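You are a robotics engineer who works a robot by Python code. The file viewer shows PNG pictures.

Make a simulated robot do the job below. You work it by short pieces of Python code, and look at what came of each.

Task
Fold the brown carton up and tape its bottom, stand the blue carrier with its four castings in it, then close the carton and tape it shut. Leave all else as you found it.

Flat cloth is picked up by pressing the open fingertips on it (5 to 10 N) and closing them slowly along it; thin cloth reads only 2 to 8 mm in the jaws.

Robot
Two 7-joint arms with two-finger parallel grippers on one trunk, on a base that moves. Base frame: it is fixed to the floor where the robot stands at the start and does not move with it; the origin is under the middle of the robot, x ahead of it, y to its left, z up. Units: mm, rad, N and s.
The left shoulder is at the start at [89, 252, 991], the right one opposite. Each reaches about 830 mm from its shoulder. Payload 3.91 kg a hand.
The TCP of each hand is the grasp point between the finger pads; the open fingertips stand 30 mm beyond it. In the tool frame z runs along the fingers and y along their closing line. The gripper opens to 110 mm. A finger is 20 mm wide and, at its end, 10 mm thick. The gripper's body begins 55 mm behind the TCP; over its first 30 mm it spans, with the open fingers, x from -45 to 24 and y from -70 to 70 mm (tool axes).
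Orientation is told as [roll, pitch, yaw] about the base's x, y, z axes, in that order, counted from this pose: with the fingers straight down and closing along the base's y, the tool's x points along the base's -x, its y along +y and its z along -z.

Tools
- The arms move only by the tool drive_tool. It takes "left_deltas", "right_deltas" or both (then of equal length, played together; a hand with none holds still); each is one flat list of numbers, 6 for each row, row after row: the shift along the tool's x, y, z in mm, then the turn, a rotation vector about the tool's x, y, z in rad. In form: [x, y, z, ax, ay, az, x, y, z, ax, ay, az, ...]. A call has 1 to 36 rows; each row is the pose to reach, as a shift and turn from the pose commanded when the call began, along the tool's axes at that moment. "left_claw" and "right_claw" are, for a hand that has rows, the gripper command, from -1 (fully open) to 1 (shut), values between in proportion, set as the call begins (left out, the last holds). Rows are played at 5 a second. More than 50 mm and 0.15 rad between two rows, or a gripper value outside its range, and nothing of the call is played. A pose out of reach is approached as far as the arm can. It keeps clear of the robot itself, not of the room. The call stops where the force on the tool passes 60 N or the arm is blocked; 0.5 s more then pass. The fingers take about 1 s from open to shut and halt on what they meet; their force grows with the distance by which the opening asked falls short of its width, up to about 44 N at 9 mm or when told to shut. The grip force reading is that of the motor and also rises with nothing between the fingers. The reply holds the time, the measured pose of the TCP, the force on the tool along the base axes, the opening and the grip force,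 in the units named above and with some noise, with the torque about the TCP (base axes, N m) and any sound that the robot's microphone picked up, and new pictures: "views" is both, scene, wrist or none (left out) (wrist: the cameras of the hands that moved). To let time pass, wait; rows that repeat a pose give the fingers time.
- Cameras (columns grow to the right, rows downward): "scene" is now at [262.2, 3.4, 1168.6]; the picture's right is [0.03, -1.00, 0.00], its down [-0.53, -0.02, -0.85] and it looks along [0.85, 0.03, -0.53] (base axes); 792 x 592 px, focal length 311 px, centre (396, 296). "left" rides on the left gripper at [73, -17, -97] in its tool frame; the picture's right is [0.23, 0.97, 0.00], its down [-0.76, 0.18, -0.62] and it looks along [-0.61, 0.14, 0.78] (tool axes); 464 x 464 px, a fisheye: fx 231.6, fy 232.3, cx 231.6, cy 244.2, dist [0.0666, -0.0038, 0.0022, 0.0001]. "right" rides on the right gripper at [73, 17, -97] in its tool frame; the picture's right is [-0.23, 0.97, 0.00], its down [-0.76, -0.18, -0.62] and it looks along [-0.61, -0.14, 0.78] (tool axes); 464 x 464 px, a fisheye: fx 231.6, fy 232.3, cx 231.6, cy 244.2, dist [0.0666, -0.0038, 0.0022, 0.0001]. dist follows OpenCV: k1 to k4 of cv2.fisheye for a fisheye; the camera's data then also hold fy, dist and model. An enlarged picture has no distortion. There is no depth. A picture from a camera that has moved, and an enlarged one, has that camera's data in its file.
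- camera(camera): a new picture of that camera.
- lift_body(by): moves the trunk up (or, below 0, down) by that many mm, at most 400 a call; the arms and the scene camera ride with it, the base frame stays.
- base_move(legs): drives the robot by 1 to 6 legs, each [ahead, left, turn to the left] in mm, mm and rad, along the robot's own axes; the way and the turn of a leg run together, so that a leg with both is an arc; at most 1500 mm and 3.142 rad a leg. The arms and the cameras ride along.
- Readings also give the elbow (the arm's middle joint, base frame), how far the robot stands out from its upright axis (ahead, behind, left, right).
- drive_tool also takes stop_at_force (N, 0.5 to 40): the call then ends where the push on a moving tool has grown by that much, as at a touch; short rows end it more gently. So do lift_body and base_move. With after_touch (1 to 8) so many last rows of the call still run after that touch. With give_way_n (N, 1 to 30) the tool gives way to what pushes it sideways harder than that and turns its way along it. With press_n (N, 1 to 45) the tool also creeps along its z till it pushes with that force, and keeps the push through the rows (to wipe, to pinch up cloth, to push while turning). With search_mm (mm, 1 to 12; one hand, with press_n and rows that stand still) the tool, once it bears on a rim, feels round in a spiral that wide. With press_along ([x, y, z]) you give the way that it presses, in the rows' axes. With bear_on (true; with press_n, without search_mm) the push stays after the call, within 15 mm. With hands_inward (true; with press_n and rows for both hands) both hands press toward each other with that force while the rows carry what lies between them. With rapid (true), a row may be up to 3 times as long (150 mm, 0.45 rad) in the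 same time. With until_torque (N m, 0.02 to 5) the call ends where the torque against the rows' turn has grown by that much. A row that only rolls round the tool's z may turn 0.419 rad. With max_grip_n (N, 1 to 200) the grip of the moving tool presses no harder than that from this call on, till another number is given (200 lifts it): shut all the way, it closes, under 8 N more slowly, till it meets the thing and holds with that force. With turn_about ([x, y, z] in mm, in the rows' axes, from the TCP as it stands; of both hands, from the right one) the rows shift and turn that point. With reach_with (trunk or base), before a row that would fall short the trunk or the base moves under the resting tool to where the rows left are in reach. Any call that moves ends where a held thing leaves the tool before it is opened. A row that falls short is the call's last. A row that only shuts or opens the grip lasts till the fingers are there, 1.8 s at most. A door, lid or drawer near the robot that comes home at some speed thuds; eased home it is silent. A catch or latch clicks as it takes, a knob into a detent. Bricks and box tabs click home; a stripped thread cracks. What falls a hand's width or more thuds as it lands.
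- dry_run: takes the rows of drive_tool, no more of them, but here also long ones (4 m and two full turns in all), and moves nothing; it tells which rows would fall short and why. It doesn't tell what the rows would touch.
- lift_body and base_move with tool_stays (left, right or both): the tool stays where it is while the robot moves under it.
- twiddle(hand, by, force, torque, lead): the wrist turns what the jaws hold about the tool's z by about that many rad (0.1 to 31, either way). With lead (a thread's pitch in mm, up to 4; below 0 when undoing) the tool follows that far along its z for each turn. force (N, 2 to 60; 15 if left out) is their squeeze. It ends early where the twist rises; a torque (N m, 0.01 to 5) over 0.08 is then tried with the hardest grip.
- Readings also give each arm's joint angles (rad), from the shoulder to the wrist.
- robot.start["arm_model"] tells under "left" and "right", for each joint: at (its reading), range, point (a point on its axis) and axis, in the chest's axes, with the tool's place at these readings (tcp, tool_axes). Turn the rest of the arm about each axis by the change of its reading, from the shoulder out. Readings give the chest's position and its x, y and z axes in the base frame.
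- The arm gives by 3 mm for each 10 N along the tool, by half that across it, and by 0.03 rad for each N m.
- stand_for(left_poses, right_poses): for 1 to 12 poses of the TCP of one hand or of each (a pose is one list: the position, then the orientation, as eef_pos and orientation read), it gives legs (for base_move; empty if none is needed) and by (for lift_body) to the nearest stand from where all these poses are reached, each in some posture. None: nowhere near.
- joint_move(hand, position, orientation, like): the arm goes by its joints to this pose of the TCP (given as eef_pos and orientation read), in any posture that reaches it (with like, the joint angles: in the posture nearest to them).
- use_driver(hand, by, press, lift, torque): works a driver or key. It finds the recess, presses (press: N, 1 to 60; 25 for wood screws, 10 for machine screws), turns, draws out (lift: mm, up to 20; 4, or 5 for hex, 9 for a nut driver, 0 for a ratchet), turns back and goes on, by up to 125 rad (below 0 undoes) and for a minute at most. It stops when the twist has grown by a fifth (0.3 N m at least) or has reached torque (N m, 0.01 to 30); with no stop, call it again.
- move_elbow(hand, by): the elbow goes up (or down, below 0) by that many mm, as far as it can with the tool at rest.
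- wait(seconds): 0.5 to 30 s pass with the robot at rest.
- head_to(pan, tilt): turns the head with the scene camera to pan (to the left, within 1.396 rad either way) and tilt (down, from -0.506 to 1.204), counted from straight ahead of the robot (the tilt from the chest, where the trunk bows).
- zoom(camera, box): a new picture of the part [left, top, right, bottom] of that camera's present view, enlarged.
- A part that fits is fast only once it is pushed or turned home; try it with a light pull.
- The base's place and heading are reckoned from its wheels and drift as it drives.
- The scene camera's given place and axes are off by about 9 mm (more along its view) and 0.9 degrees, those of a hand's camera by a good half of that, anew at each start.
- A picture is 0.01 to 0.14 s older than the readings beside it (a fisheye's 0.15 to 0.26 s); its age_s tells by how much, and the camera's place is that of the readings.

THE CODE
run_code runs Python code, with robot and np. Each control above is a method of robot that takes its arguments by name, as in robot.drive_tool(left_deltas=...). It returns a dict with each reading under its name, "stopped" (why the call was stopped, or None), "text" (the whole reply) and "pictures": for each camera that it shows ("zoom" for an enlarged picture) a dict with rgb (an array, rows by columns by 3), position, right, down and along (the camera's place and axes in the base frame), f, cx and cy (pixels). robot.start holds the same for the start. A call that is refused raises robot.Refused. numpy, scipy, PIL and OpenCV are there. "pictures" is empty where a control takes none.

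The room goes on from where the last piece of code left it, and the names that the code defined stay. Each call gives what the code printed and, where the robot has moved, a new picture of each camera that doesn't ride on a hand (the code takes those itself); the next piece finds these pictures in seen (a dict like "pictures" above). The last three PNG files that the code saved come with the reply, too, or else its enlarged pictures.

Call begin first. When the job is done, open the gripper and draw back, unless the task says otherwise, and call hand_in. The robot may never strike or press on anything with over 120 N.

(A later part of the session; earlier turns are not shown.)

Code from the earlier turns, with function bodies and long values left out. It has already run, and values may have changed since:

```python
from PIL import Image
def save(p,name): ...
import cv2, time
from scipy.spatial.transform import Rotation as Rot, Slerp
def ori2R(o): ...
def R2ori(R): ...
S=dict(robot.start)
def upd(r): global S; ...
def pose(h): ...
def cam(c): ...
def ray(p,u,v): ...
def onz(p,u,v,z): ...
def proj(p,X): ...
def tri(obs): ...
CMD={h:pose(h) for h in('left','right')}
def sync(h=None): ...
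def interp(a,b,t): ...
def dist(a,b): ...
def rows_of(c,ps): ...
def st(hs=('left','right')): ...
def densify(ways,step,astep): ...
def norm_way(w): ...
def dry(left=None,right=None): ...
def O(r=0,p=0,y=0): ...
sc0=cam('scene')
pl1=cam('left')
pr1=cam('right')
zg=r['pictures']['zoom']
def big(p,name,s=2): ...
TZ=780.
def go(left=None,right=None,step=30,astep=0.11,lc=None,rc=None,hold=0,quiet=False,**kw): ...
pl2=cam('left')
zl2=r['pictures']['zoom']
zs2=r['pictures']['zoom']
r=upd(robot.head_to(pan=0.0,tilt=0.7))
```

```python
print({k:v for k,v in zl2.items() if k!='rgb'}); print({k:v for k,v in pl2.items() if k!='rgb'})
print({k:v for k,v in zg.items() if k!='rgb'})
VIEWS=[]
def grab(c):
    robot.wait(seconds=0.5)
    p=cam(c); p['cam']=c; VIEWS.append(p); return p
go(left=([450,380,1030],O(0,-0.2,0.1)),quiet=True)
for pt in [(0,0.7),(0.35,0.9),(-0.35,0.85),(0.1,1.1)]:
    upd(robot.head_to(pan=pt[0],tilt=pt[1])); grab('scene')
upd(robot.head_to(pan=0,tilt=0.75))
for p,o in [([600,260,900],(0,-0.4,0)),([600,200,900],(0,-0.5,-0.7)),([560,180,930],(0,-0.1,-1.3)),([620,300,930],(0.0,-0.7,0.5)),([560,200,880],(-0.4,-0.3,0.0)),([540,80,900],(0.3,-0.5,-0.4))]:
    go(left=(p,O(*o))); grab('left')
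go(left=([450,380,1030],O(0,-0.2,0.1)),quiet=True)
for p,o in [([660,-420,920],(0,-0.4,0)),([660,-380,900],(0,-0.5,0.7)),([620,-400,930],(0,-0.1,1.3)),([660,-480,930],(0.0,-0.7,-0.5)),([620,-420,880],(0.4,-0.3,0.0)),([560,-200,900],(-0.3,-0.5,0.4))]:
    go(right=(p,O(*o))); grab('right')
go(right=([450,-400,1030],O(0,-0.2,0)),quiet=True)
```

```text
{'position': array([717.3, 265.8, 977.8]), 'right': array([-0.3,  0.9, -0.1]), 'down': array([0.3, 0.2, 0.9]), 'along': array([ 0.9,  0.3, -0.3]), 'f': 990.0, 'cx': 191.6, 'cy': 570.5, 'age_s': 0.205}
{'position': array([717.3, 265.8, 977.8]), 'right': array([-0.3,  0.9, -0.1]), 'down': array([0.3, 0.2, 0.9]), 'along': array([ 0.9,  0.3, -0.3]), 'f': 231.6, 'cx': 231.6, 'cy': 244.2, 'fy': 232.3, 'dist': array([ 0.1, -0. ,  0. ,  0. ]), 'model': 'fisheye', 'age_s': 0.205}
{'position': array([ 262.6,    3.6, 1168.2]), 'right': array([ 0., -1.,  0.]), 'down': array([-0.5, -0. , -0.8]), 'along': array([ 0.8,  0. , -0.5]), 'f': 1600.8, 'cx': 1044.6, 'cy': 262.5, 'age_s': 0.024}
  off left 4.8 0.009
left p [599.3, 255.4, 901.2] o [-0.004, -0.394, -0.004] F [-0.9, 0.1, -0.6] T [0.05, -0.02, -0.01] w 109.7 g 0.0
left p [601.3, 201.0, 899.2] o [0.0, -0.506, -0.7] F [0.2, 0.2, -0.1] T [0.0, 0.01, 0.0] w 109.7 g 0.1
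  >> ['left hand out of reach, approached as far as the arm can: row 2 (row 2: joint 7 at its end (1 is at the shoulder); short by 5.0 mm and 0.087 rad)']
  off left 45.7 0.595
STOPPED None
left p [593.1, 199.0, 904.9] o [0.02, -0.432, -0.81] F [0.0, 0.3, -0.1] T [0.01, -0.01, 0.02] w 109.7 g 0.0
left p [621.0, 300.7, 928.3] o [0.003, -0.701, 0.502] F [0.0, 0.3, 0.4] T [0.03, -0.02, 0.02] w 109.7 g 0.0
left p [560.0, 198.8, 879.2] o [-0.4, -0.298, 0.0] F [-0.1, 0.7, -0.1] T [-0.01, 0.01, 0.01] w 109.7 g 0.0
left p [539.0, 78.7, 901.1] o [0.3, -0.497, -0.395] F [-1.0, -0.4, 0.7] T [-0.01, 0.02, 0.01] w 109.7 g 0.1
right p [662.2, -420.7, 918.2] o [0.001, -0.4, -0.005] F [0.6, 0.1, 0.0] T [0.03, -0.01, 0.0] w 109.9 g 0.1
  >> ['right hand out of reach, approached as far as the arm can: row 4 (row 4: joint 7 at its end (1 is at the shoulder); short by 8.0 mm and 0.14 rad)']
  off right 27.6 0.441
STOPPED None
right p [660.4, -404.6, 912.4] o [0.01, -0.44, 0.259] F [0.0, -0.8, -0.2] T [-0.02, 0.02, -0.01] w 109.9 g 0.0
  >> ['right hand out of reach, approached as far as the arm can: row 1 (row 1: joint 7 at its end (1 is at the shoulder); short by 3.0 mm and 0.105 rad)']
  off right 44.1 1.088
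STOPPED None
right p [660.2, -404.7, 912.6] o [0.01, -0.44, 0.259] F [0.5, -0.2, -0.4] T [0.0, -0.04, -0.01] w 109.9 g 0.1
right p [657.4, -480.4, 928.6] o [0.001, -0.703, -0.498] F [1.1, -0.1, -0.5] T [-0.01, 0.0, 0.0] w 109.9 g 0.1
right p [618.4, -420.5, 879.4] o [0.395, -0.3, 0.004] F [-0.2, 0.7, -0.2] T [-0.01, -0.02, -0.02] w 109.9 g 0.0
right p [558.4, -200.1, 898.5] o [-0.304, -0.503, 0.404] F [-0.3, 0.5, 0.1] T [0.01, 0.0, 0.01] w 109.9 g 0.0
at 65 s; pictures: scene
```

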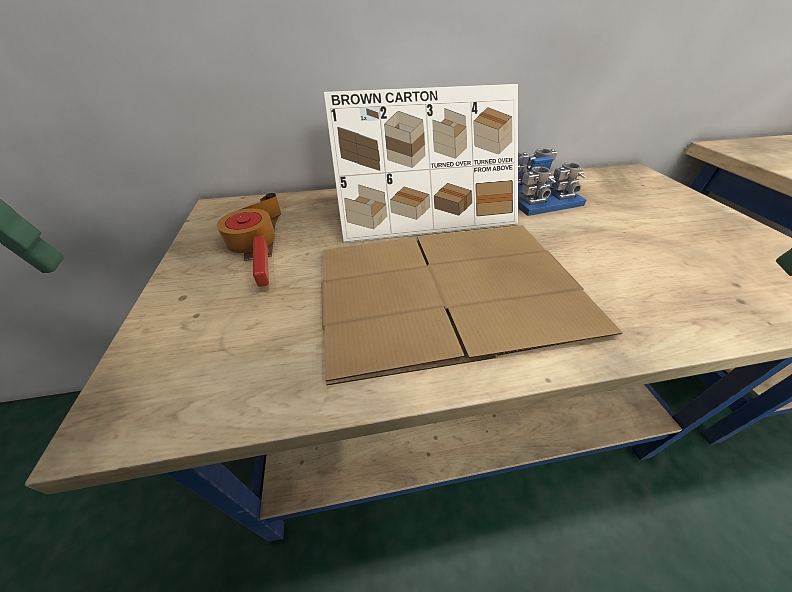

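```python
from scipy.optimize import least_squares
CAL={c:np.zeros(6) for c in('scene','left','right')}
def corr(p,c=None,d=None):
    c=c or p['cam']; d=CAL[c] if d is None else d
    M=np.stack([p['right'],p['down'],p['along']],1).astype(float)
    U,_,Vt=np.linalg.svd(M); M=U@Vt
    q=dict(p); q['position']=np.array(p['position'])+M@d[:3]
    M2=M@Rot.from_rotvec(d[3:]).as_matrix(); q['right'],q['down'],q['along']=M2.T
    return q
def rays(p,uv):
    uv=np.asarray(uv,float); x=(uv[:,0]-p['cx'])/p['f']; y=(uv[:,1]-p['cy'])/p.get('fy',p['f'])
    if p.get('model')=='fisheye':
        td=np.hypot(x,y); th=td.copy(); k=p['dist']
        for _ in range(15): th=td/(1+k[0]*th**2+k[1]*th**4+k[2]*th**6+k[3]*th**8)
        s=np.sin(th)/np.maximum(td,1e-9); v=np.stack([x*s,y*s,np.cos(th)],1)
    else: v=np.stack([x,y,np.ones_like(x)],1)
    return v@np.stack([p['right'],p['down'],p['along']])
def onzs(p,uv,z):
    d=rays(p,uv); o=np.array(p['position']); return o+d*((z-o[2])/d[:,2])[:,None]
GX=np.arange(350,1100,1.5); GY=np.arange(-800,520,1.5)
XX,YY=np.meshgrid(GX,GY,indexing='ij'); GP=np.stack([XX.ravel(),YY.ravel(),np.full(XX.size,TZ)],1)
def ortho(p):
    uv=proj(p,GP).astype(np.float32).reshape(*XX.shape,2)
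    front=((GP-p['position'])@p['along']).reshape(XX.shape)>20
    im=cv2.remap(p['rgb'],uv[...,0],uv[...,1],cv2.INTER_LINEAR); im[~front]=0
    return im
# table mask
def inpoly(P):
    m=np.zeros(XX.shape,np.uint8); pts=np.array([[(y-GY[0])/1.5,(x-GX[0])/1.5] for x,y in P],np.int32); cv2.fillPoly(m,[pts],1); return m>0
TM=inpoly([(390,385),(590,-780),(900,-750),(880,-380),(548,-380),(465,115),(800,180),(640,200),(640,430)])
def feat(p):
    im=ortho(p); f=im.astype(np.float32)
    wood=(f[...,0]>f[...,2]+8)&(f[...,0]>=f[...,1]-3)&(f[...,0]>70)&(f[...,0]<1.35*f[...,1])
    m=TM&wood
    m=cv2.erode(m.astype(np.uint8),np.ones((5,5)))>0
    g=np.log(f[...,2]+f[...,1]+10); g=cv2.GaussianBlur(g,(0,0),1.2)-cv2.GaussianBlur(g,(0,0),6)
    return g,m,im
def matchall(search=14,W=16):
    P=[corr(p) for p in VIEWS]; F=[feat(p) for p in P]; M=[]
    for i in range(len(P)):
        for j in range(i+1,len(P)):
            gi,mi,_=F[i]; gj,mj,_=F[j]; mm=cv2.erode((mi&mj).astype(np.uint8),np.ones((2*W+1,2*W+1)))
            for a in range(W+search,XX.shape[0]-W-search,20):
                for b in range(W+search,XX.shape[1]-W-search,20):
                    if not mm[a,b]: continue
                    c=cv2.matchTemplate(gj[a-W-search:a+W+search+1,b-W-search:b+W+search+1],gi[a-W:a+W+1,b-W:b+W+1],cv2.TM_CCOEFF_NORMED)
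                    _,mx,_,(bx,ay)=cv2.minMaxLoc(c)
                    if mx<0.7 or min(bx,ay)<1 or max(bx,ay)>2*search-1: continue
                    da=0.5*(c[ay-1,bx]-c[ay+1,bx])/(c[ay-1,bx]-2*mx+c[ay+1,bx]); db=0.5*(c[ay,bx-1]-c[ay,bx+1])/(c[ay,bx-1]-2*mx+c[ay,bx+1])
                    Xi=[GX[a],GY[b],TZ]; Xj=[GX[a]+1.5*(ay+da-search),GY[b]+1.5*(bx+db-search),TZ]
                    M.append((i,j,*proj(P[i],Xi)[0],*proj(P[j],Xj)[0]))
    return np.array(M)
def fit(M):
    def res(x):
        P=[corr(p,d=x[6*['scene','left','right'].index(p['cam']):][:6]) for p in VIEWS]
        A=np.zeros((len(M),3)); B=A.copy()
        for k,p in enumerate(P):
            s=M[:,0]==k
            if s.any(): A[s]=onzs(p,M[s,2:4],x[18])
            s=M[:,1]==k
            if s.any(): B[s]=onzs(p,M[s,4:6],x[18])
        pri=x[:18]/np.array([6,6,8,.012,.012,.012]+[3,3,4,.007,.007,.007]*2)*4
        return np.r_[(A-B)[:,:2].ravel(),pri,(x[18]-780)*10]
    x0=np.r_[CAL['scene'],CAL['left'],CAL['right'],780]
    s=least_squares(res,x0,loss='soft_l1',x_scale=[1,1,1,.002,.002,.002]*3+[1])
    print('n',len(M),'med before',np.median(abs(res(x0)[:-19])),'after',np.median(abs(s.fun[:-19])),'z',s.x[18])
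    for k,c in enumerate(['scene','left','right']): CAL[c]=s.x[6*k:6*k+6]; print(c,CAL[c][:3],CAL[c][3:]*1000)
M=matchall(16); fit(M); M=matchall(6); fit(M)
import collections; print(collections.Counter((VIEWS[int(a)]['cam'],VIEWS[int(b)]['cam']) for a,b in M[:,:2]))
```

```text
n 1927 med before 5.735436916351233 after 0.3205452685790533 z 779.5563899239648
scene [ -4.5  -0.6 -23.5] [-2.8 -4.2  1.5]
left [1.2 2.  5. ] [ 1.3 -2.2 -2.7]
right [-2.7 -2.2 -9.4] [-9.8 -0.7 -2.1]
n 2097 med before 0.29126787185653313 after 0.27516882392615116 z 779.5454092395936
scene [ -4.5  -0.7 -23.4] [-2.9 -4.1  1.7]
left [1.1 1.9 4.9] [ 0.8 -2.  -2.7]
right [-2.8 -2.2 -9.4] [-9.6 -0.7 -2.1]
Counter({('scene', 'right'): 863, ('right', 'right'): 509, ('scene', 'scene'): 429, ('scene', 'left'): 214, ('left', 'left'): 48, ('left', 'right'): 34})
at 65 s; pictures: none, as the robot has not moved
```

```python
def C(c):
    p=robot.camera(camera=c)['pictures'][c]; p['cam']=c; return corr(p)
def Z(c,box,name=None):
    p=robot.zoom(camera=c,box=[int(b) for b in box])['pictures']['zoom']; p['cam']=c; p=corr(p)
    if name: save(p,name)
    return p
sc0c=corr(sc0,'scene'); zgc=corr(zg,'scene'); pl2c=corr(pl2,'left'); pl1c=corr(pl1,'left'); pr1c=corr(pr1,'right')
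print('hub',tri([(zgc,338,197),(pl2c,581/2,261/2)]))
print('roller',tri([(zgc,483,84),(pl2c,440/2,376/2)]))
print('plate',tri([(zgc,319,403),(pl2c,656/2,33/2)]))
print(tri([(zgc,461,381),(pl2c,501/2,10/2)]))
print(tri([(sc0c,328.5,457),(pl1c,205/2,292/2),(pr1c,888/2,288/2)]))
print(tri([(sc0c,646,411),(pr1c,474/2,428/2)]))
print(tri([(sc0c,456.5,378),(pl1c,67/2,404/2),(pr1c,735/2,429/2)]))
z1=Z('scene',[310,315,442,414],'a.png'); z2=Z('scene',[430,300,562,399],'b.png'); z3=Z('scene',[530,260,662,359],'c.png')
```

```text
hub (array([836.2, 337.4, 836.4]), [0.4, 0.4])
roller (array([958.8, 315.4, 831.6]), [0.3, 0.3])
plate (array([761.4, 327.6, 781.4]), [0.4, 0.4])
(array([780.3, 275.1, 779.7]), [0.4, 0.4])
(array([471.5, 107.1, 784.5]), [2.3, 2.3, 0.7])
(array([ 552.4, -347.2,  794.6]), [0.0, 0.0])
(array([609. , -76.7, 794.1]), [1.5, 0.9, 0.9])
at 65 s; pictures: a.png, b.png, c.png
```

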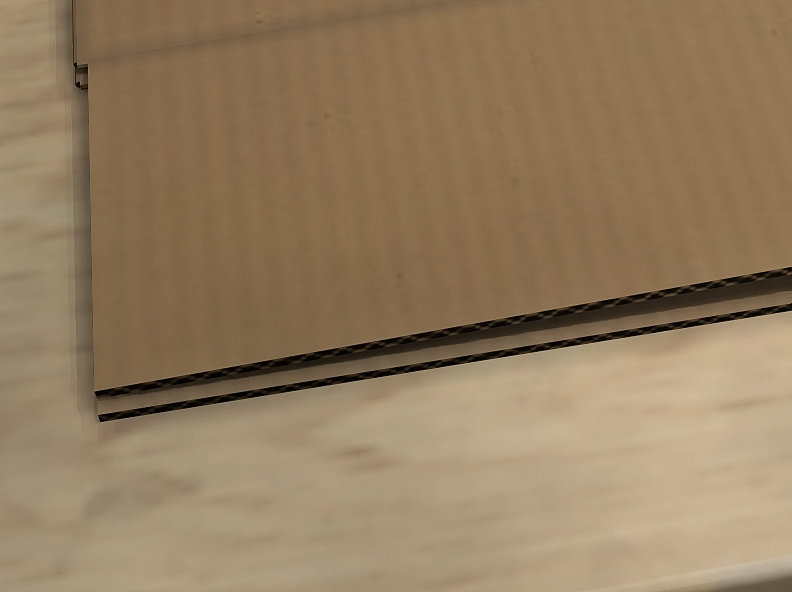

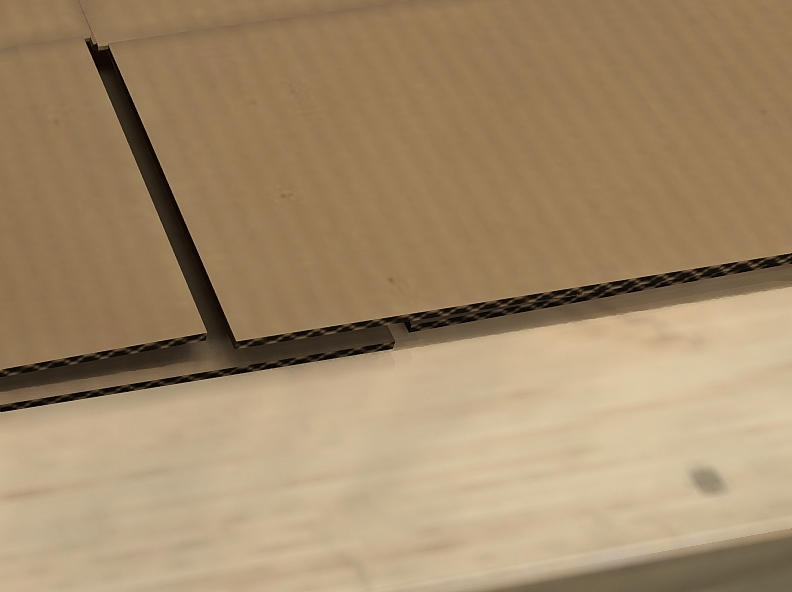

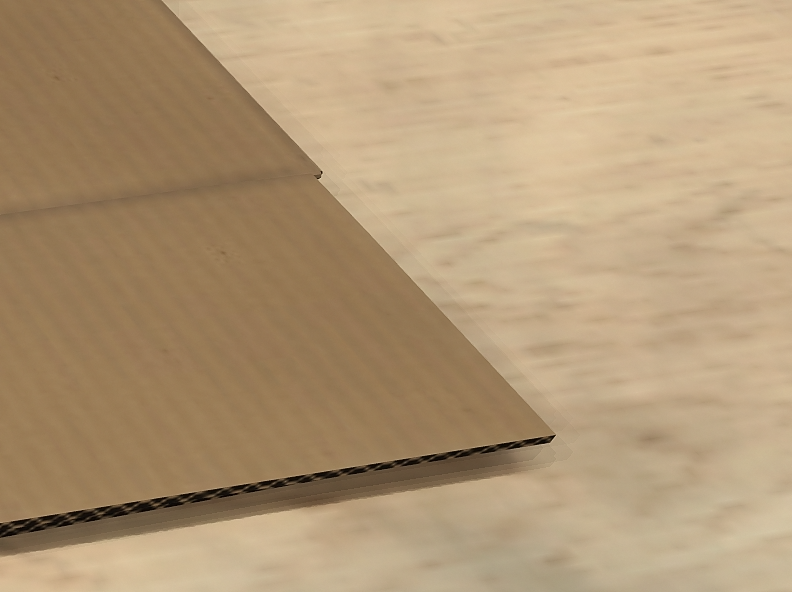

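```python
sc=C('scene')
a=onz(sc,25,484,TZ); b=onz(sc,400,408,TZ); c=onz(sc,780,345,TZ); print(a,b,c)
im=ortho(sc); Image.fromarray(im[::-1,::-1]).save('a.png'); print(im.shape)
print('NL top',onz(z1,95,391,794),'NL low',onz(z1,99,414,783),onz(z1,100,421,780),'creaseL',onz(z1,74,63,794),onz(z1,76,89,780))
print('slot',onz(z2,207,333,794),onz(z2,233,342,794),onz(z2,86,38,794),onz(z2,108,45,794),'lowslot',onz(z2,394,343,783),onz(z2,409,323,786))
print('NR',onz(z3,555,435,794.5),onz(z3,322,171,794.5))
```

```text
[343.9 424.9 780. ] [434.5   1.4 780. ] [ 539.2 -596.1  780. ]
(500, 880, 3)
NL top [467.7 103.9 794. ] NL low [468.3 104.9 783. ] [468.2 105.1 780. ] creaseL [568.2 126.4 794. ] [570.9 128.7 780. ]
slot [508.9 -94.2 794. ] [ 506.3 -100.1  794. ] [611.6 -75.6 794. ] [608.8 -81.6 794. ] lowslot [ 513.8 -143.7  783. ] [ 517.8 -147.8  786. ]
NR [ 552.2 -349.5  794.5] [ 656.2 -333.7  794.5]
at 65 s; pictures: a.png
```

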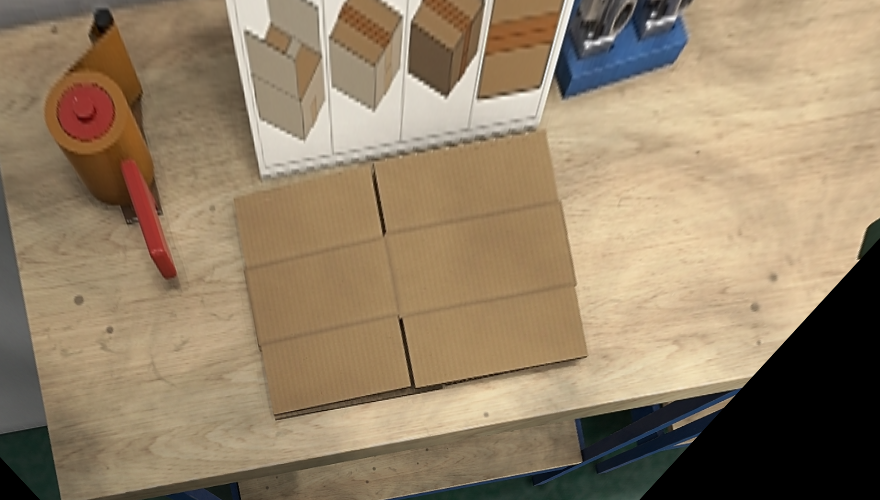

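```python
PSI=0.187
def Rz(a): return Rot.from_euler('z',a).as_matrix()
def Ry(a): return Rot.from_euler('y',a).as_matrix()
def Rx(a): return Rot.from_euler('x',a).as_matrix()
ey=Rz(PSI)[:,1]; e0=np.array([434.5,1.4,0]); OW=e0+ey*((np.array([510,-122.8,0])-e0)@ey)
WF={'R':Rz(PSI),'o':OW.copy()}   # base = R@w+o
def b2w(p): return WF['R'].T@(np.array(p,float)-WF['o'])
def w2b(p): return WF['R']@np.array(p,float)+WF['o']
def pose(h): return b2w(S[h+'_eef_pos']), WF['R'].T@ori2R(S[h+'_orientation'])
def Fw(h): return WF['R'].T@np.array(S[h+'_contact_force'])
def Tw(h): return WF['R'].T@np.array(S[h+'_ft_torque'])
def st(hs=('left','right')):
    for h in hs:
        p,R=pose(h)
        print(h,'p',p,'o',np.round(R2ori(R),2).tolist(),'F',Fw(h),'T',np.round(Tw(h),2).tolist(),'w',S[h+'_width'],'g',S[h+'_grasp_force'],'elb',b2w(S[h+'_elbow']).round(),'q',np.round(S[h+'_joint angles'],1))
def toW(p):
    q=dict(p); q['position']=b2w(p['position'])
    for k in('right','down','along'): q[k]=WF['R'].T@p[k]
    return q
def C(c,name=None,s=1):
    p=robot.camera(camera=c)['pictures'][c]; p['cam']=c; p=toW(corr(p))
    if name: big(p,name,s)
    return p
def Z(c,box,name=None):
    p=robot.zoom(camera=c,box=[int(b) for b in box])['pictures']['zoom']; p['cam']=c; p=toW(corr(p))
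    if name: save(p,name)
    return p
def SE(): 
    p=dict(seen['scene']); p['cam']='scene'; return toW(corr(p))
GX=np.arange(-60,760,1.5); GY=np.arange(-850,620,1.5)
XX,YY=np.meshgrid(GX,GY,indexing='ij'); GP=np.stack([XX.ravel(),YY.ravel(),np.full(XX.size,TZ)],1)
REF=toW(sc)
sync(); st()
zgW=toW(zgc); pl2W=toW(pl2c); sc0W=toW(sc0c)
GUN0=dict(hub=b2w([836.2,337.4,836.4]),roller=b2w([958.8,315.4,831.6])); print(GUN0)
Image.fromarray(ortho(REF)[::-1,::-1]).save('a.png')
def base_to(X,Y,yaw=0,**kw):
    x,y,hd=S['robot x, y, heading']; t=w2b([X,Y,0]); d=Rz(hd).T@(t-np.array([x,y,0]))
    psi=np.arctan2(WF['R'][1,0],WF['R'][0,0]); turn=psi+yaw-hd
    legs=[]
    if np.hypot(d[0],d[1])>3: legs.append([float(d[0]),float(d[1]),0.])
    if abs(turn)>0.01: legs.append([0.,0.,float(turn)])
    r=upd(robot.base_move(legs=legs,**kw)); sync(); x,y,hd=S['robot x, y, heading']
    print('base',b2w([x,y,0]),round(hd-psi,3),r['stopped']); return r
print(b2w([0,0,0]))
r=base_to(-430,0)
```

```text
left p [  86.7  505.9 1029.1] o [-0.0, -0.2, -0.09] F [ 0.1  0.8 -0.3] T [0.01, -0.02, 0.01] w 109.7 g 0.1 elb [-109.  719. 1053.] q [ 2.5  1.2 -1.3  1.9 -1.4  2.  -2.3]
right p [ -61.3 -263.2 1030.4] o [0.0, -0.2, -0.18] F [0.1 0.4 0.6] T [-0.02, -0.01, 0.0] w 109.9 g 0.0 elb [-338. -373. 1063.] q [ 2.7  1.3 -1.5  1.9 -1.3  1.9 -2.5]
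{'hub': array([457.2, 391.5, 836.4]), 'roller': array([573.5, 347.1, 831.6])}
[-427.2  215.5    0. ]
base [-429.5   -1.3    0. ] -0.001 None
at 68 s; pictures: scene, a.png
```

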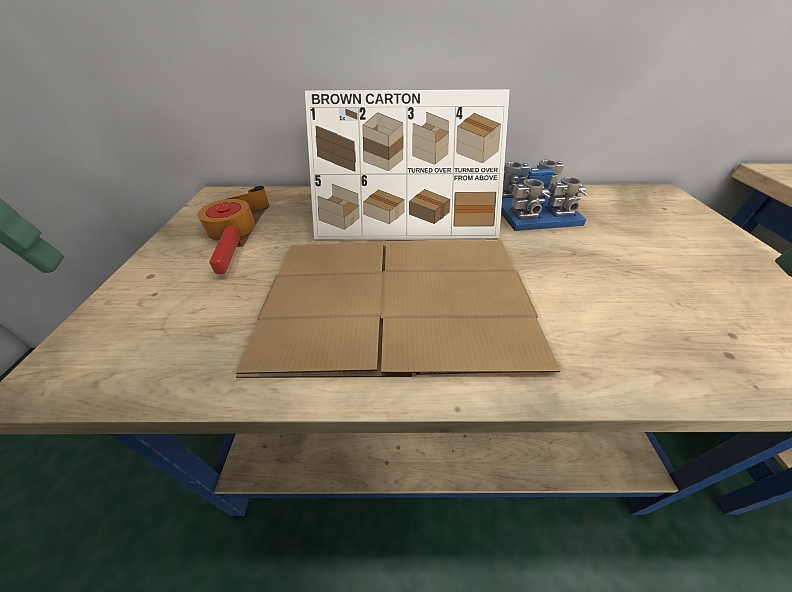

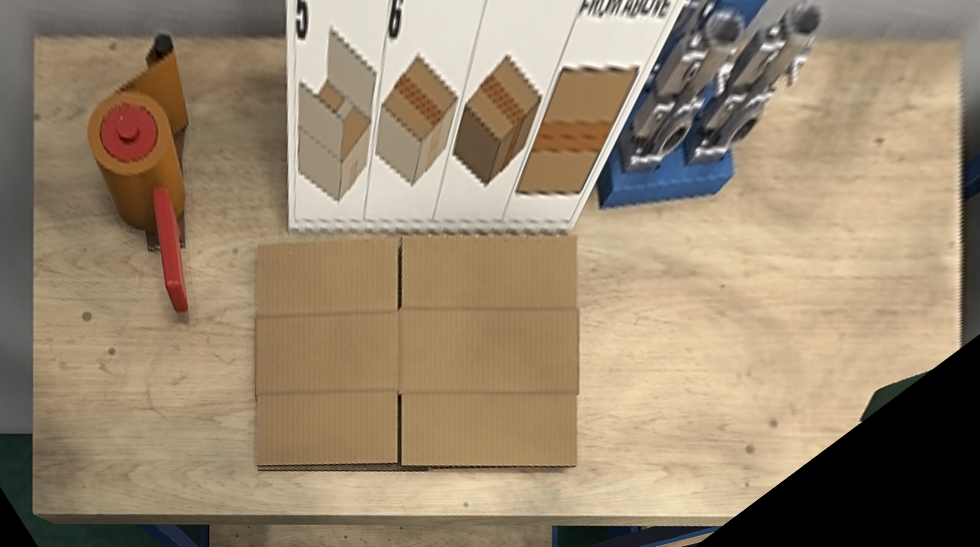

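```python
TM=inpoly([(8,-810),(690,-810),(690,560),(8,560)])&~inpoly([(400,-560),(760,-700),(760,200),(400,200)])
REFS=[REF]
def register(p=None,apply=True,search=16,W=16):
    p=p or C('scene'); gj,mj,_=feat(p); A=[];B=[]
    for ref in REFS:
        gi,mi,_=feat(ref); mm=cv2.erode((mi&mj).astype(np.uint8),np.ones((2*W+1,2*W+1)))
        for a in range(W+search,XX.shape[0]-W-search,14):
            for b in range(W+search,XX.shape[1]-W-search,14):
                if not mm[a,b]: continue
                c=cv2.matchTemplate(gj[a-W-search:a+W+search+1,b-W-search:b+W+search+1],gi[a-W:a+W+1,b-W:b+W+1],cv2.TM_CCOEFF_NORMED)
                _,mx,_,(bx,ay)=cv2.minMaxLoc(c)
                if mx<0.72 or min(bx,ay)<1 or max(bx,ay)>2*search-1: continue
                da=0.5*(c[ay-1,bx]-c[ay+1,bx])/(c[ay-1,bx]-2*mx+c[ay+1,bx]); db=0.5*(c[ay,bx-1]-c[ay,bx+1])/(c[ay,bx-1]-2*mx+c[ay,bx+1])
                A.append([GX[a],GY[b]]); B.append([GX[a]+1.5*(ay+da-search),GY[b]+1.5*(bx+db-search)])
    A=np.array(A);B=np.array(B)
    if len(A)<12: print('register: too few',len(A)); return
    f=lambda x:(A@Rz(x[2])[:2,:2].T+x[:2]-B).ravel()
    s=least_squares(f,[*np.median(B-A,0),0],loss='cauchy',x_scale=[1,1,.002]); x=s.x
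    print('register n',len(A),'shift',x[:2],'mrad',round(x[2]*1000,1),'res',round(float(np.median(abs(s.fun))),2))
    if apply:
        WF['o']=WF['o']+WF['R']@np.array([x[0],x[1],0]); WF['R']=WF['R']@Rz(x[2]); sync()
register(); 
sc=C('scene')
z1=Z('scene',[220,230,420,380],'a.png'); z2=Z('scene',[375,230,575,380],'b.png')
```

```text
register n 940 shift [0.1 0.2] mrad 2.2 res 0.32
at 68 s; pictures: a.png, b.png
```

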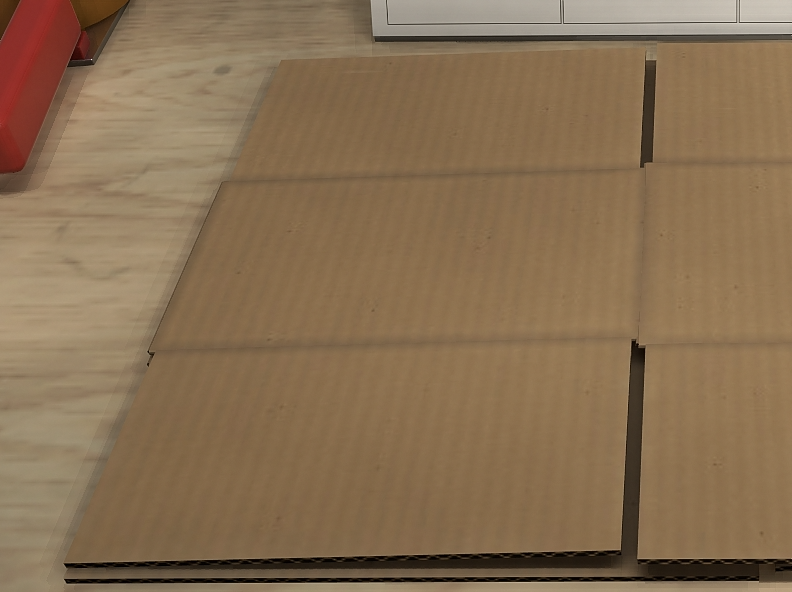

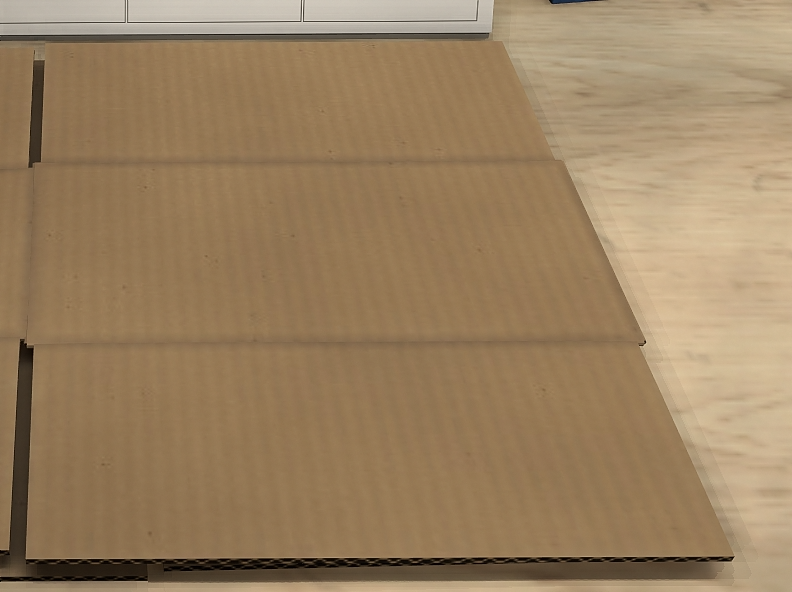

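```python
def onx(p,u,v,x):
    o,d=ray(p,u,v); return o+d*(x-o[0])/d[0]
def ony(p,u,v,y):
    o,d=ray(p,u,v); return o+d*(y-o[1])/d[1]
a=onz(z1,65,583.5,780); print('low NL bottom',a)
for n,(p,u,v) in dict(lowtop=(z1,65,578),topbot=(z1,65,568),toptop=(z1,65,562.5),slotL=(z1,621,550),slotR=(z1,638,558),lowslot=(z1,758,576),lowR=(z1,776,566),NR=(z2,734,556)).items(): print(n,onx(p,u,v,a[0]))
for n,(p,u,v,z) in dict(A1=(z1,148,351,789),A2=(z1,221,183,789),FL=(z1,281,60,789),B1=(z1,638,340,796),B2=(z1,645,168,796),B1l=(z2,27,345,796),B2l=(z2,34,163,796),C1=(z2,646,341,795),C2=(z2,565,160,795),FR=(z2,504,42,795),signL=(z1,374,40,780),signR=(z2,491,38,780)).items(): print(n,onz(p,u,v,z))
```

```text
low NL bottom [ 52.1 232.3 780. ]
lowtop [ 52.1 231.  783.6]
topbot [ 52.1 228.7 790.2]
toptop [ 52.1 227.4 793.7]
slotL [ 52.1  27.8 799.2]
slotR [ 52.1  22.  794.1]
lowslot [ 52.1 -21.4 781.9]
lowR [ 52.1 -27.7 788.3]
NR [  52.1 -232.5  792.3]
A1 [159.1 233.4 789. ]
A2 [270.7 233.3 789. ]
FL [377.3 229.5 789. ]
B1 [157.  25. 796.]
B2 [271.6  24.9 796. ]
B1l [154.2  24.6 796. ]
B2l [275.4  24.7 796. ]
C1 [ 155.1 -234.8  795. ]
C2 [ 276.3 -236.1  795. ]
FR [ 380.7 -232.6  795. ]
signL [410.6 185.8 780. ]
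signR [ 407.7 -235.5  780. ]
at 68 s; pictures: none, as the robot has not moved
```

```python
def RT(z,x):
    z=np.array(z,float); z/=np.linalg.norm(z); x=np.array(x,float); x=x-z*(x@z); x/=np.linalg.norm(x)
    return np.stack([x,np.cross(z,x),z],1)
d2r=np.pi/180
RL=RT([0,-np.sin(55*d2r),-np.cos(55*d2r)],[0,-1,1])
RR=RT([0,0,-1],[0,1,0])
dry(left=[([150,380,950],O(0,0,0.8)),([215,330,900],RL),([215,275,808],RL)])
ws=[([150,-300,950],O(0,0,-0.8)),([215,-260,900],RR),([215,-255,813],RR)]+[([215,-36-209*np.cos(t*d2r),812+209*np.sin(t*d2r)-10],RR) for t in range(15,125,15)]
dry(right=ws)
```

```text
every row is in reach
right hand would fall short: row 10, 11 (row 10: the arm would meet the robot's body; short by 43.0 mm and 0.0 rad; no clear posture reaches the last pose from here; it does with the base 100.0 mm ahead and 0.0 to the left; it does with the tool turned by [0.436, -0.297, 0.0] rad about the base axes; with reach_with the robot looks for a place from which the rows are in reach)
at 68 s; pictures: scene
```

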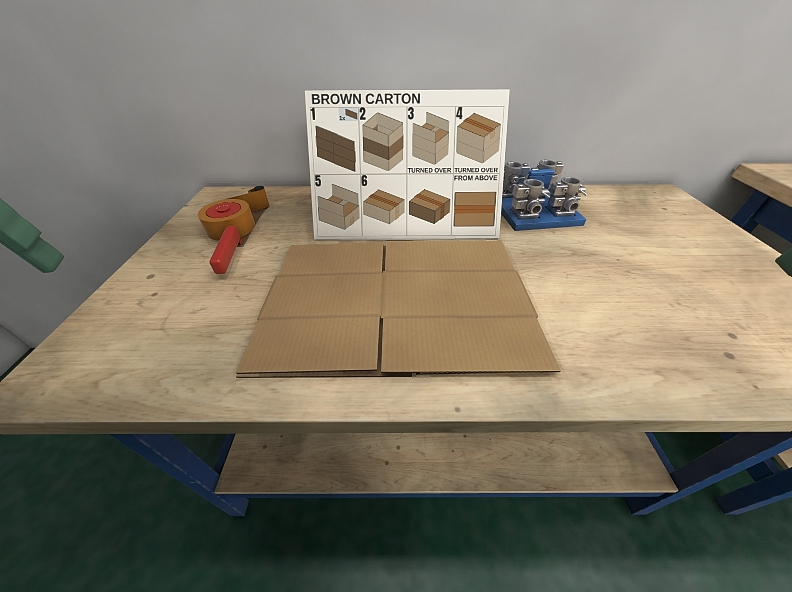

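```python
def claw(w): return float(np.clip(1-2*w/110.,-1,1))
go(right=[([120,-300,960],O(0,0,-0.8)),([215,-20,880],O(0,-0.0,-0.8)),([215,-10,838],O(0,0,-0.8))],rc=1)
r=go(right=([215,-10,810],O(0,0,-0.8)),step=3,stop_at_force=2.5)
```

```text
right p [213.1  -8.5 838.2] o [0.0, 0.0, -0.8] F [ 0.5 -0.7  0.7] T [0.01, -0.01, 0.02] w 0.0 g 32.8 elb [ -13. -219. 1027.] q [ 2.3 -0.  -1.7  0.8 -1.4  1.6 -1.5]
  >> ["stopped in row 7 (right hand): the force on the tool changed by as much as was asked; the commanded pose now lies on the row's line, as far along as the tool got"]
  off right 14.3 0.004
STOPPED stopped in row 7 (right hand): the force on the tool changed by as much as was asked; the commanded pose now lies on the row's line, as far along as the tool got
right p [214.5  -9.1 824.3] o [0.0, 0.0, -0.8] F [ 0.  -0.3 -0.1] T [-0.02, 0.0, 0.04] w 0.0 g 32.5 elb [ -13. -220. 1021.] q [ 2.3 -0.  -1.7  0.8 -1.5  1.5 -1.5]
at 75 s; pictures: scene
```

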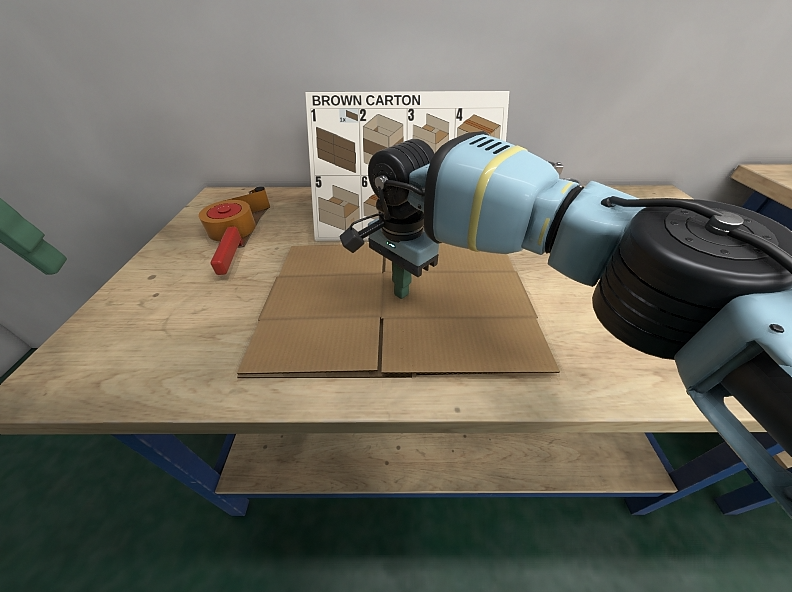

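```python
p,R=CMD['right']
r=go(right=(p,R),hold=4,press_n=4)
p,R=CMD['right']
r=go(right=(p+[-42,-40,0],R),step=6,press_n=4)
p,R=CMD['right']
go(right=[(p+[0,0,60],R),([170,-330,900],RR)],rc=claw(70))
```

```text
right p [214.5  -9.1 824.3] o [0.0, 0.0, -0.8] F [-0.6  0.7  3.9] T [-0.01, 0.0, 0.04] w 0.0 g 32.9 elb [ -13. -220. 1021.] q [ 2.3 -0.  -1.7  0.8 -1.5  1.5 -1.5]
right p [172.1 -47.3 825.6] o [0.0, 0.0, -0.8] F [1.7 1.2 3.4] T [0.05, -0.04, -0.01] w 0.0 g 33.1 elb [ -16. -295. 1024.] q [ 2.3  0.2 -1.7  1.2 -1.5  1.5 -1.3]
  off right 4.2 0.007
right p [ 170.  -333.6  898. ] o [-0.0, 0.0, -1.58] F [-0.4  0.1  1.5] T [0.04, -0.04, -0.01] w 69.4 g 0.1 elb [ -97. -476. 1052.] q [ 2.4  0.8 -1.6  1.4 -1.4  1.7 -1. ]
at 81 s; pictures: scene
```

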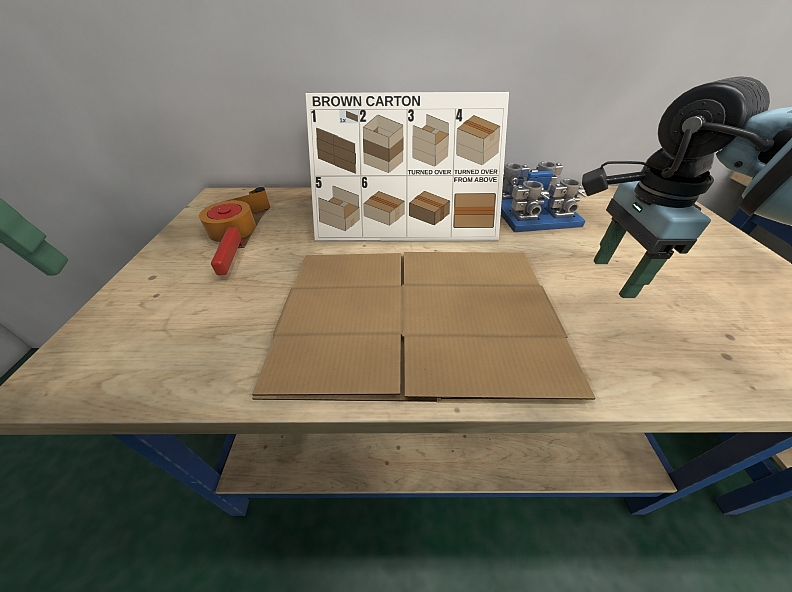

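```python
sc=C('scene')
for n,(u,v,z) in dict(A1=(272.5,336,789),A2=(290,287,789),C1=(567,336,795),C2=(542,285,795)).items(): print(n,onz(sc,u,v,z))
def tcp_from_tip(tip,R): return np.array(tip,float)-30*R[:,2]
RL=RT([0,-np.sin(50*d2r),-np.cos(50*d2r)],[0,-1,1])
go(left=[([150,380,950],O(0,0,0.8)),(tcp_from_tip([175,225,860],RL),RL),(tcp_from_tip([175,222,800],RL),RL)],lc=claw(70))
go(right=([175,-300,830],RR))
go(right=([175,-300,812.5],RR),step=5)
go(left=(tcp_from_tip([175,222,780],RL),RL),step=3,stop_at_force=3)
```

```text
A1 [124.2 199.7 789. ]
A2 [242.8 200.5 789. ]
C1 [ 115.6 -267.9  795. ]
C2 [ 237.3 -270.7  795. ]
left p [175.7 244.2 819.4] o [-0.0, 0.87, 1.57] F [-0.2 -0.4  0.3] T [-0.0, -0.02, 0.01] w 69.9 g 0.0 elb [-119.  492.  940.] q [ 1.9  0.9 -1.3  1.3 -1.   1.3 -1.3]
  off right 4.6 0.007
right p [ 174.2 -297.2  833.5] o [0.0, -0.0, -1.57] F [-0.1  0.1  1.2] T [0.02, -0.04, 0.01] w 69.4 g 0.0 elb [ -85. -463. 1031.] q [ 2.3  0.8 -1.7  1.4 -1.5  1.5 -0.9]
right p [ 175.1 -302.7  810.5] o [0.0, -0.0, -1.57] F [-0.7 -1.3  2.3] T [-0.0, -0.12, -0.01] w 69.4 g 0.2 elb [ -87. -465. 1017.] q [ 2.3  0.8 -1.7  1.4 -1.5  1.5 -0.9]
  >> ["stopped in row 7 (left hand): the force on the tool changed by as much as was asked; the commanded pose now lies on the row's line, as far along as the tool got"]
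  off left 7.9 0.002
STOPPED stopped in row 7 (left hand): the force on the tool changed by as much as was asked; the commanded pose now lies on the row's line, as far along as the tool got
left p [174.5 247.4 806.8] o [-0.0, 0.87, 1.57] F [ 0.5 -0.3  1.4] T [-0.0, 0.08, -0.01] w 69.9 g 0.1 elb [-119.  490.  937.] q [ 1.9  0.9 -1.3  1.3 -0.9  1.2 -1.3]
at 90 s; pictures: scene
```

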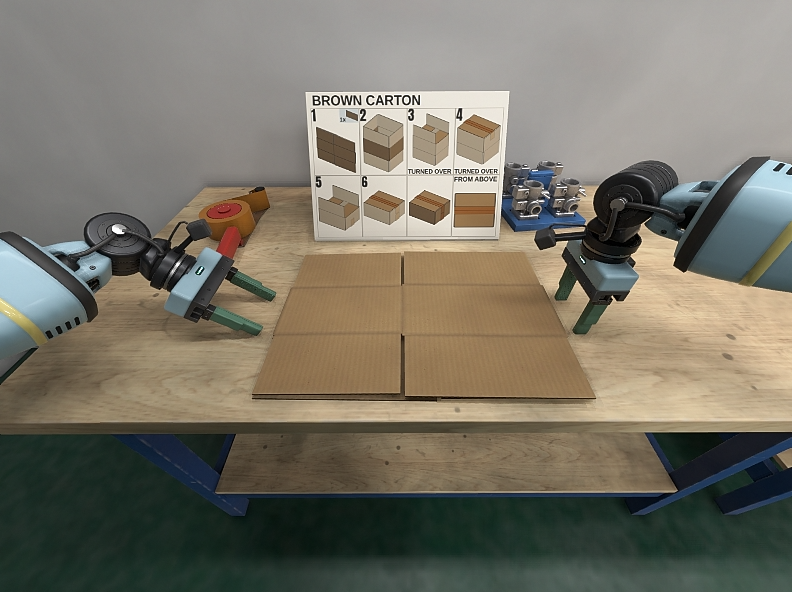

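```python
def go(left=None,right=None,step=30,astep=0.11,lc=None,rc=None,hold=0,quiet=False,**kw):
    ways={h:norm_way(w) for h,w in(('left',left),('right',right)) if w is not None}
    D=densify(ways,step,astep)
    for h in D: D[h]+=[D[h][-1]]*hold
    n=len(next(iter(D.values()))); i=0
    while i<n:
        a=dict(kw)
        for h in D: a[h+'_deltas']=rows_of(CMD[h],D[h][i:i+36])
        if lc is not None and 'left' in D: a['left_claw']=lc
        if rc is not None and 'right' in D: a['right_claw']=rc
        r=upd(robot.drive_tool(**a))
        extra=[l[:260] for l in r['text'].split('\n') if not any(l.startswith(k) for k in('clock','left_','right_','trunk travel','robot x','stands out','chest','head pan','left joints allow','right joints allow','stopped in'))]
        if extra: print('  >>',extra)
        bad=bool(r['stopped']); special=bad or 'press_n' in kw or 'give_way_n' in kw
        tg={h:D[h][min(i+36,n)-1] for h in D}
        if special or any(dist(tg[h],pose(h))[0]>2 for h in D): upd(robot.wait(seconds=0.5))
        for h in D:
            d,an=dist(tg[h],pose(h)); F=np.linalg.norm(S[h+'_contact_force'])
            short=any((h+' hand out of reach') in l for l in extra)
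            if special or short or d>15 or an>0.15 or (F<2.5 and d>2.5): 
                sync(h)
                if d>3 or an>0.03: print('  off',h,round(d,1),round(an,3))
                if short and d>15: bad=True
            else: CMD[h]=tg[h]
        if bad: print('STOPPED',str(r['stopped'])[:110]); break
        i+=36
    if not quiet: st(list(D))
    return r
def rel(h,d=(0,0,0),R=None): return (CMD[h][0]+np.array(d,float), CMD[h][1] if R is None else R)
upd(robot.wait(seconds=0.5)); sync()
go(left=[rel('left',[0,0,1]),rel('left',[5,-18,1])],right=[rel('right',[0,0,2]),rel('right',[5,15,2])],step=8)
go(right=rel('right',[0,25,0]),step=2,stop_at_force=8); st(['left'])
```

```text
left p [181.8 227.7 808.4] o [-0.0, 0.87, 1.57] F [ 0.6 -0.1  0.5] T [-0.04, -0.01, -0.02] w 69.9 g 0.2 elb [-109.  482.  935.] q [ 1.9  0.9 -1.3  1.3 -1.   1.2 -1.3]
right p [ 179.7 -286.   811.4] o [-0.0, -0.0, -1.57] F [ 1.   0.5 -0.4] T [-0.03, 0.01, 0.02] w 69.4 g 0.0 elb [ -77. -449. 1020.] q [ 2.3  0.7 -1.7  1.4 -1.5  1.5 -0.9]
  off right 6.6 0.005
STOPPED stopped in row 13 (right hand): the force on the tool changed by as much as was asked; the commanded pose now 
right p [ 181.2 -269.1  812.2] o [-0.0, -0.01, -1.57] F [-0.1 -0.2 -0.4] T [0.01, -0.01, -0.01] w 69.4 g 0.0 elb [ -72. -445. 1022.] q [ 2.3  0.7 -1.7  1.4 -1.5  1.5 -0.9]
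left p [181.1 230.9 810.6] o [0.0, 0.87, 1.57] F [0.1 1.6 0.6] T [-0.03, 0.05, 0.02] w 69.9 g 0.0 elb [-109.  480.  939.] q [ 1.9  0.9 -1.3  1.3 -1.   1.2 -1.3]
at 96 s; pictures: scene
```

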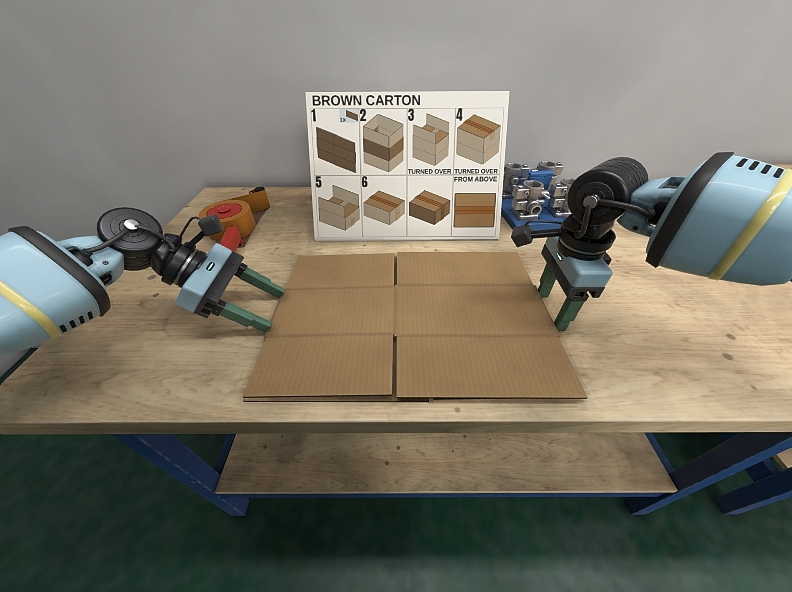

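```python
sync()
go(left=rel('left',[0,1,-2.5]),hold=2)
for i in range(6):
    go(right=rel('right',[0,1.5,0]),hold=2,quiet=True); print(pose('right')[0],Fw('right'),pose('left')[0],Fw('left'))
    if Fw('right')[1]<-9: break
```

```text
left p [179.8 231.3 810.1] o [0.01, 0.87, 1.57] F [-0.6  1.1  4.5] T [-0.08, 0.14, -0.04] w 69.9 g 0.0 elb [-110.  480.  937.] q [ 1.9  0.9 -1.3  1.3 -1.   1.2 -1.3]
[ 180.9 -268.5  812.3] [ 0.9 -1.2  0. ] [179.8 231.3 810.1] [0.5 1.7 4.7]
[ 180.8 -267.7  812.6] [ 0.2 -5.1  0.2] [179.8 231.3 810.1] [0.2 1.7 4. ]
[ 180.6 -266.1  813.4] [ 0.5 -5.6  0.4] [179.  232.3 810.1] [-0.7  2.7  4.5]
[ 181.7 -265.2  811.9] [ 1.3 -7.1  2.4] [180.4 232.4 808.5] [-0.6  4.7  3.9]
[ 182.  -264.9  812. ] [ -0.6 -10.    1.8] [180.5 234.5 809.1] [-0.3  5.3  4.6]
at 103 s; pictures: scene
```

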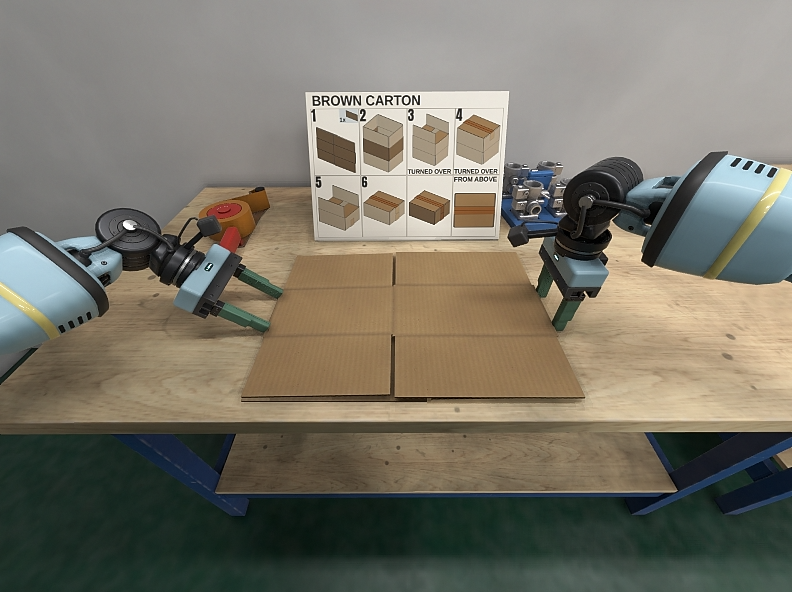

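```python
for dy,dz in [(1.5,10),(1.5,10),(2,10),(2.5,10)]:
    go(right=rel('right',[0,dy,dz]),step=4,hold=2,quiet=True); print(pose('right')[0],Fw('right'),pose('left')[0],Fw('left'))
```

```text
[ 180.6 -263.6  821.6] [  0.4 -10.8  -0.6] [180.8 234.8 809.6] [-1.5  8.3  4.8]
[ 180.1 -262.6  831. ] [  1.1 -10.6  -0.5] [180.8 235.  809.6] [0.2 8.3 4.8]
[ 182.3 -260.9  841.3] [  1.2 -12.4   0.6] [180.9 235.3 809.6] [-1.3  9.9  4.2]
[ 180.5 -259.5  851. ] [  0.7 -13.    2.1] [180.1 236.  809.7] [ 0.3 10.5  4.5]
at 109 s; pictures: scene
```

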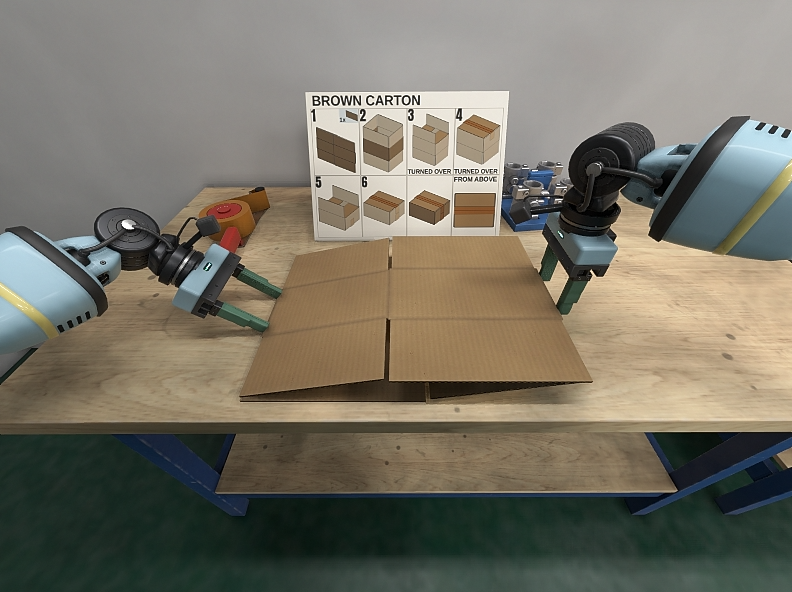

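```python
print(CMD['right'][0])
def arcpose(t,off,tau=0):
    R=RT([0,np.sin(tau*d2r),-np.cos(tau*d2r)],[0,1,1e-3+np.sin(tau*d2r)])
    Cc=np.array([181,-47-207*np.cos(t*d2r)+off,783+207*np.sin(t*d2r)])
    return (Cc-10*R[:,0]-19*R[:,2],R)
for t,off in [(20,4),(27,3),(35,2),(45,1),(55,1)]:
    go(right=arcpose(t,off),step=8,hold=2,quiet=True); print(t,pose('right')[0],Fw('right'),pose('left')[0],Fw('left'))
    if np.linalg.norm(Fw('right'))>20: break
```

```text
[ 181.2 -254.1  852.2]
20 [ 181.  -252.4  873.4] [  1.  -14.1   2.5] [181.2 236.3 809.4] [-1.4 11.5  4.3]
27 [ 181.  -243.5  898.4] [  0.6 -11.1   4.1] [181.3 236.8 809.5] [ 0.1 12.9  4.6]
35 [ 180.3 -227.4  924.2] [  0.9 -11.9   6.5] [181.5 238.6 808.7] [-0.6 13.   4.6]
45 [ 180.3 -205.1  951.1] [  0.8 -11.1   8.6] [180.7 238.  809.6] [-0.7 13.4  4.1]
55 [ 179.7 -175.8  973.9] [ 2.2 -6.6  4.3] [180.8 237.6 810.6] [-0.5 11.4  6.1]
at 118 s; pictures: scene
```

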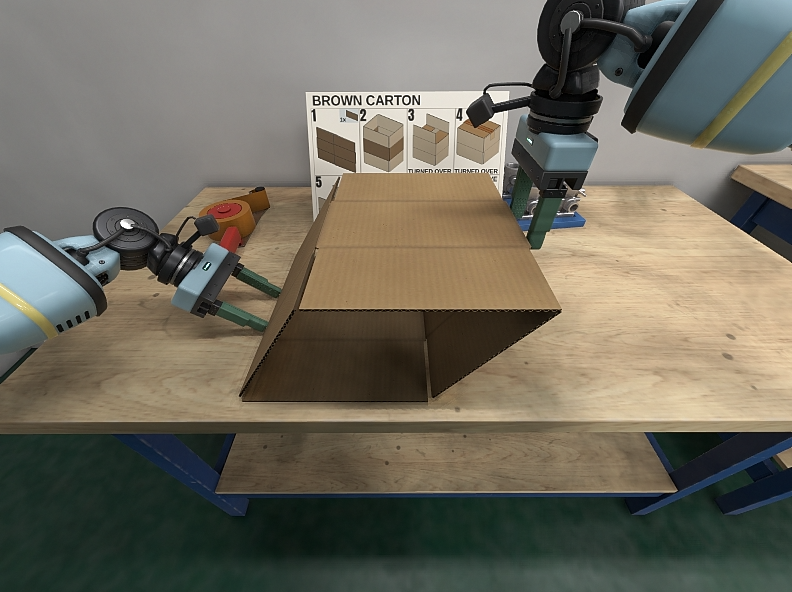

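```python
for t,off in [(62,2),(70,2)]:
    p,R=arcpose(t,off); go(right=(p+[0,0,-1.5],R),step=8,hold=2,quiet=True); print(t,pose('right')[0],Fw('right'),pose('left')[0],Fw('left'))
C('scene','a.png')
for t,off in [(62,-2),(54,-5),(46,-8)]:
    go(right=arcpose(t,off),step=8,hold=2,quiet=True); print(t,pose('right')[0],Fw('right'),pose('left')[0],Fw('left'))
```

```text
62 [ 180.2 -153.6  984.9] [ 1.4 -4.1  3.6] [180.8 234.8 811.2] [-0.4  9.4  8.6]
70 [ 181.3 -127.1  994.8] [ 1.  -2.8  0. ] [180.6 234.8 811.6] [-0.2  7.1  7.2]
62 [ 180.5 -155.3  984.3] [ 1.4 -1.9 -0.2] [180.6 232.1 808.8] [-0.7  1.9  4.2]
54 [ 180.1 -184.4  970. ] [ 0.  -0.9  1. ] [180.6 230.9 806.9] [1.4 0.6 1. ]
46 [ 180.8 -209.   950.3] [-0.4 -0.4 -0.7] [180.6 230.8 806.7] [0.2 0.3 0. ]
at 126 s; pictures: scene, a.png
```

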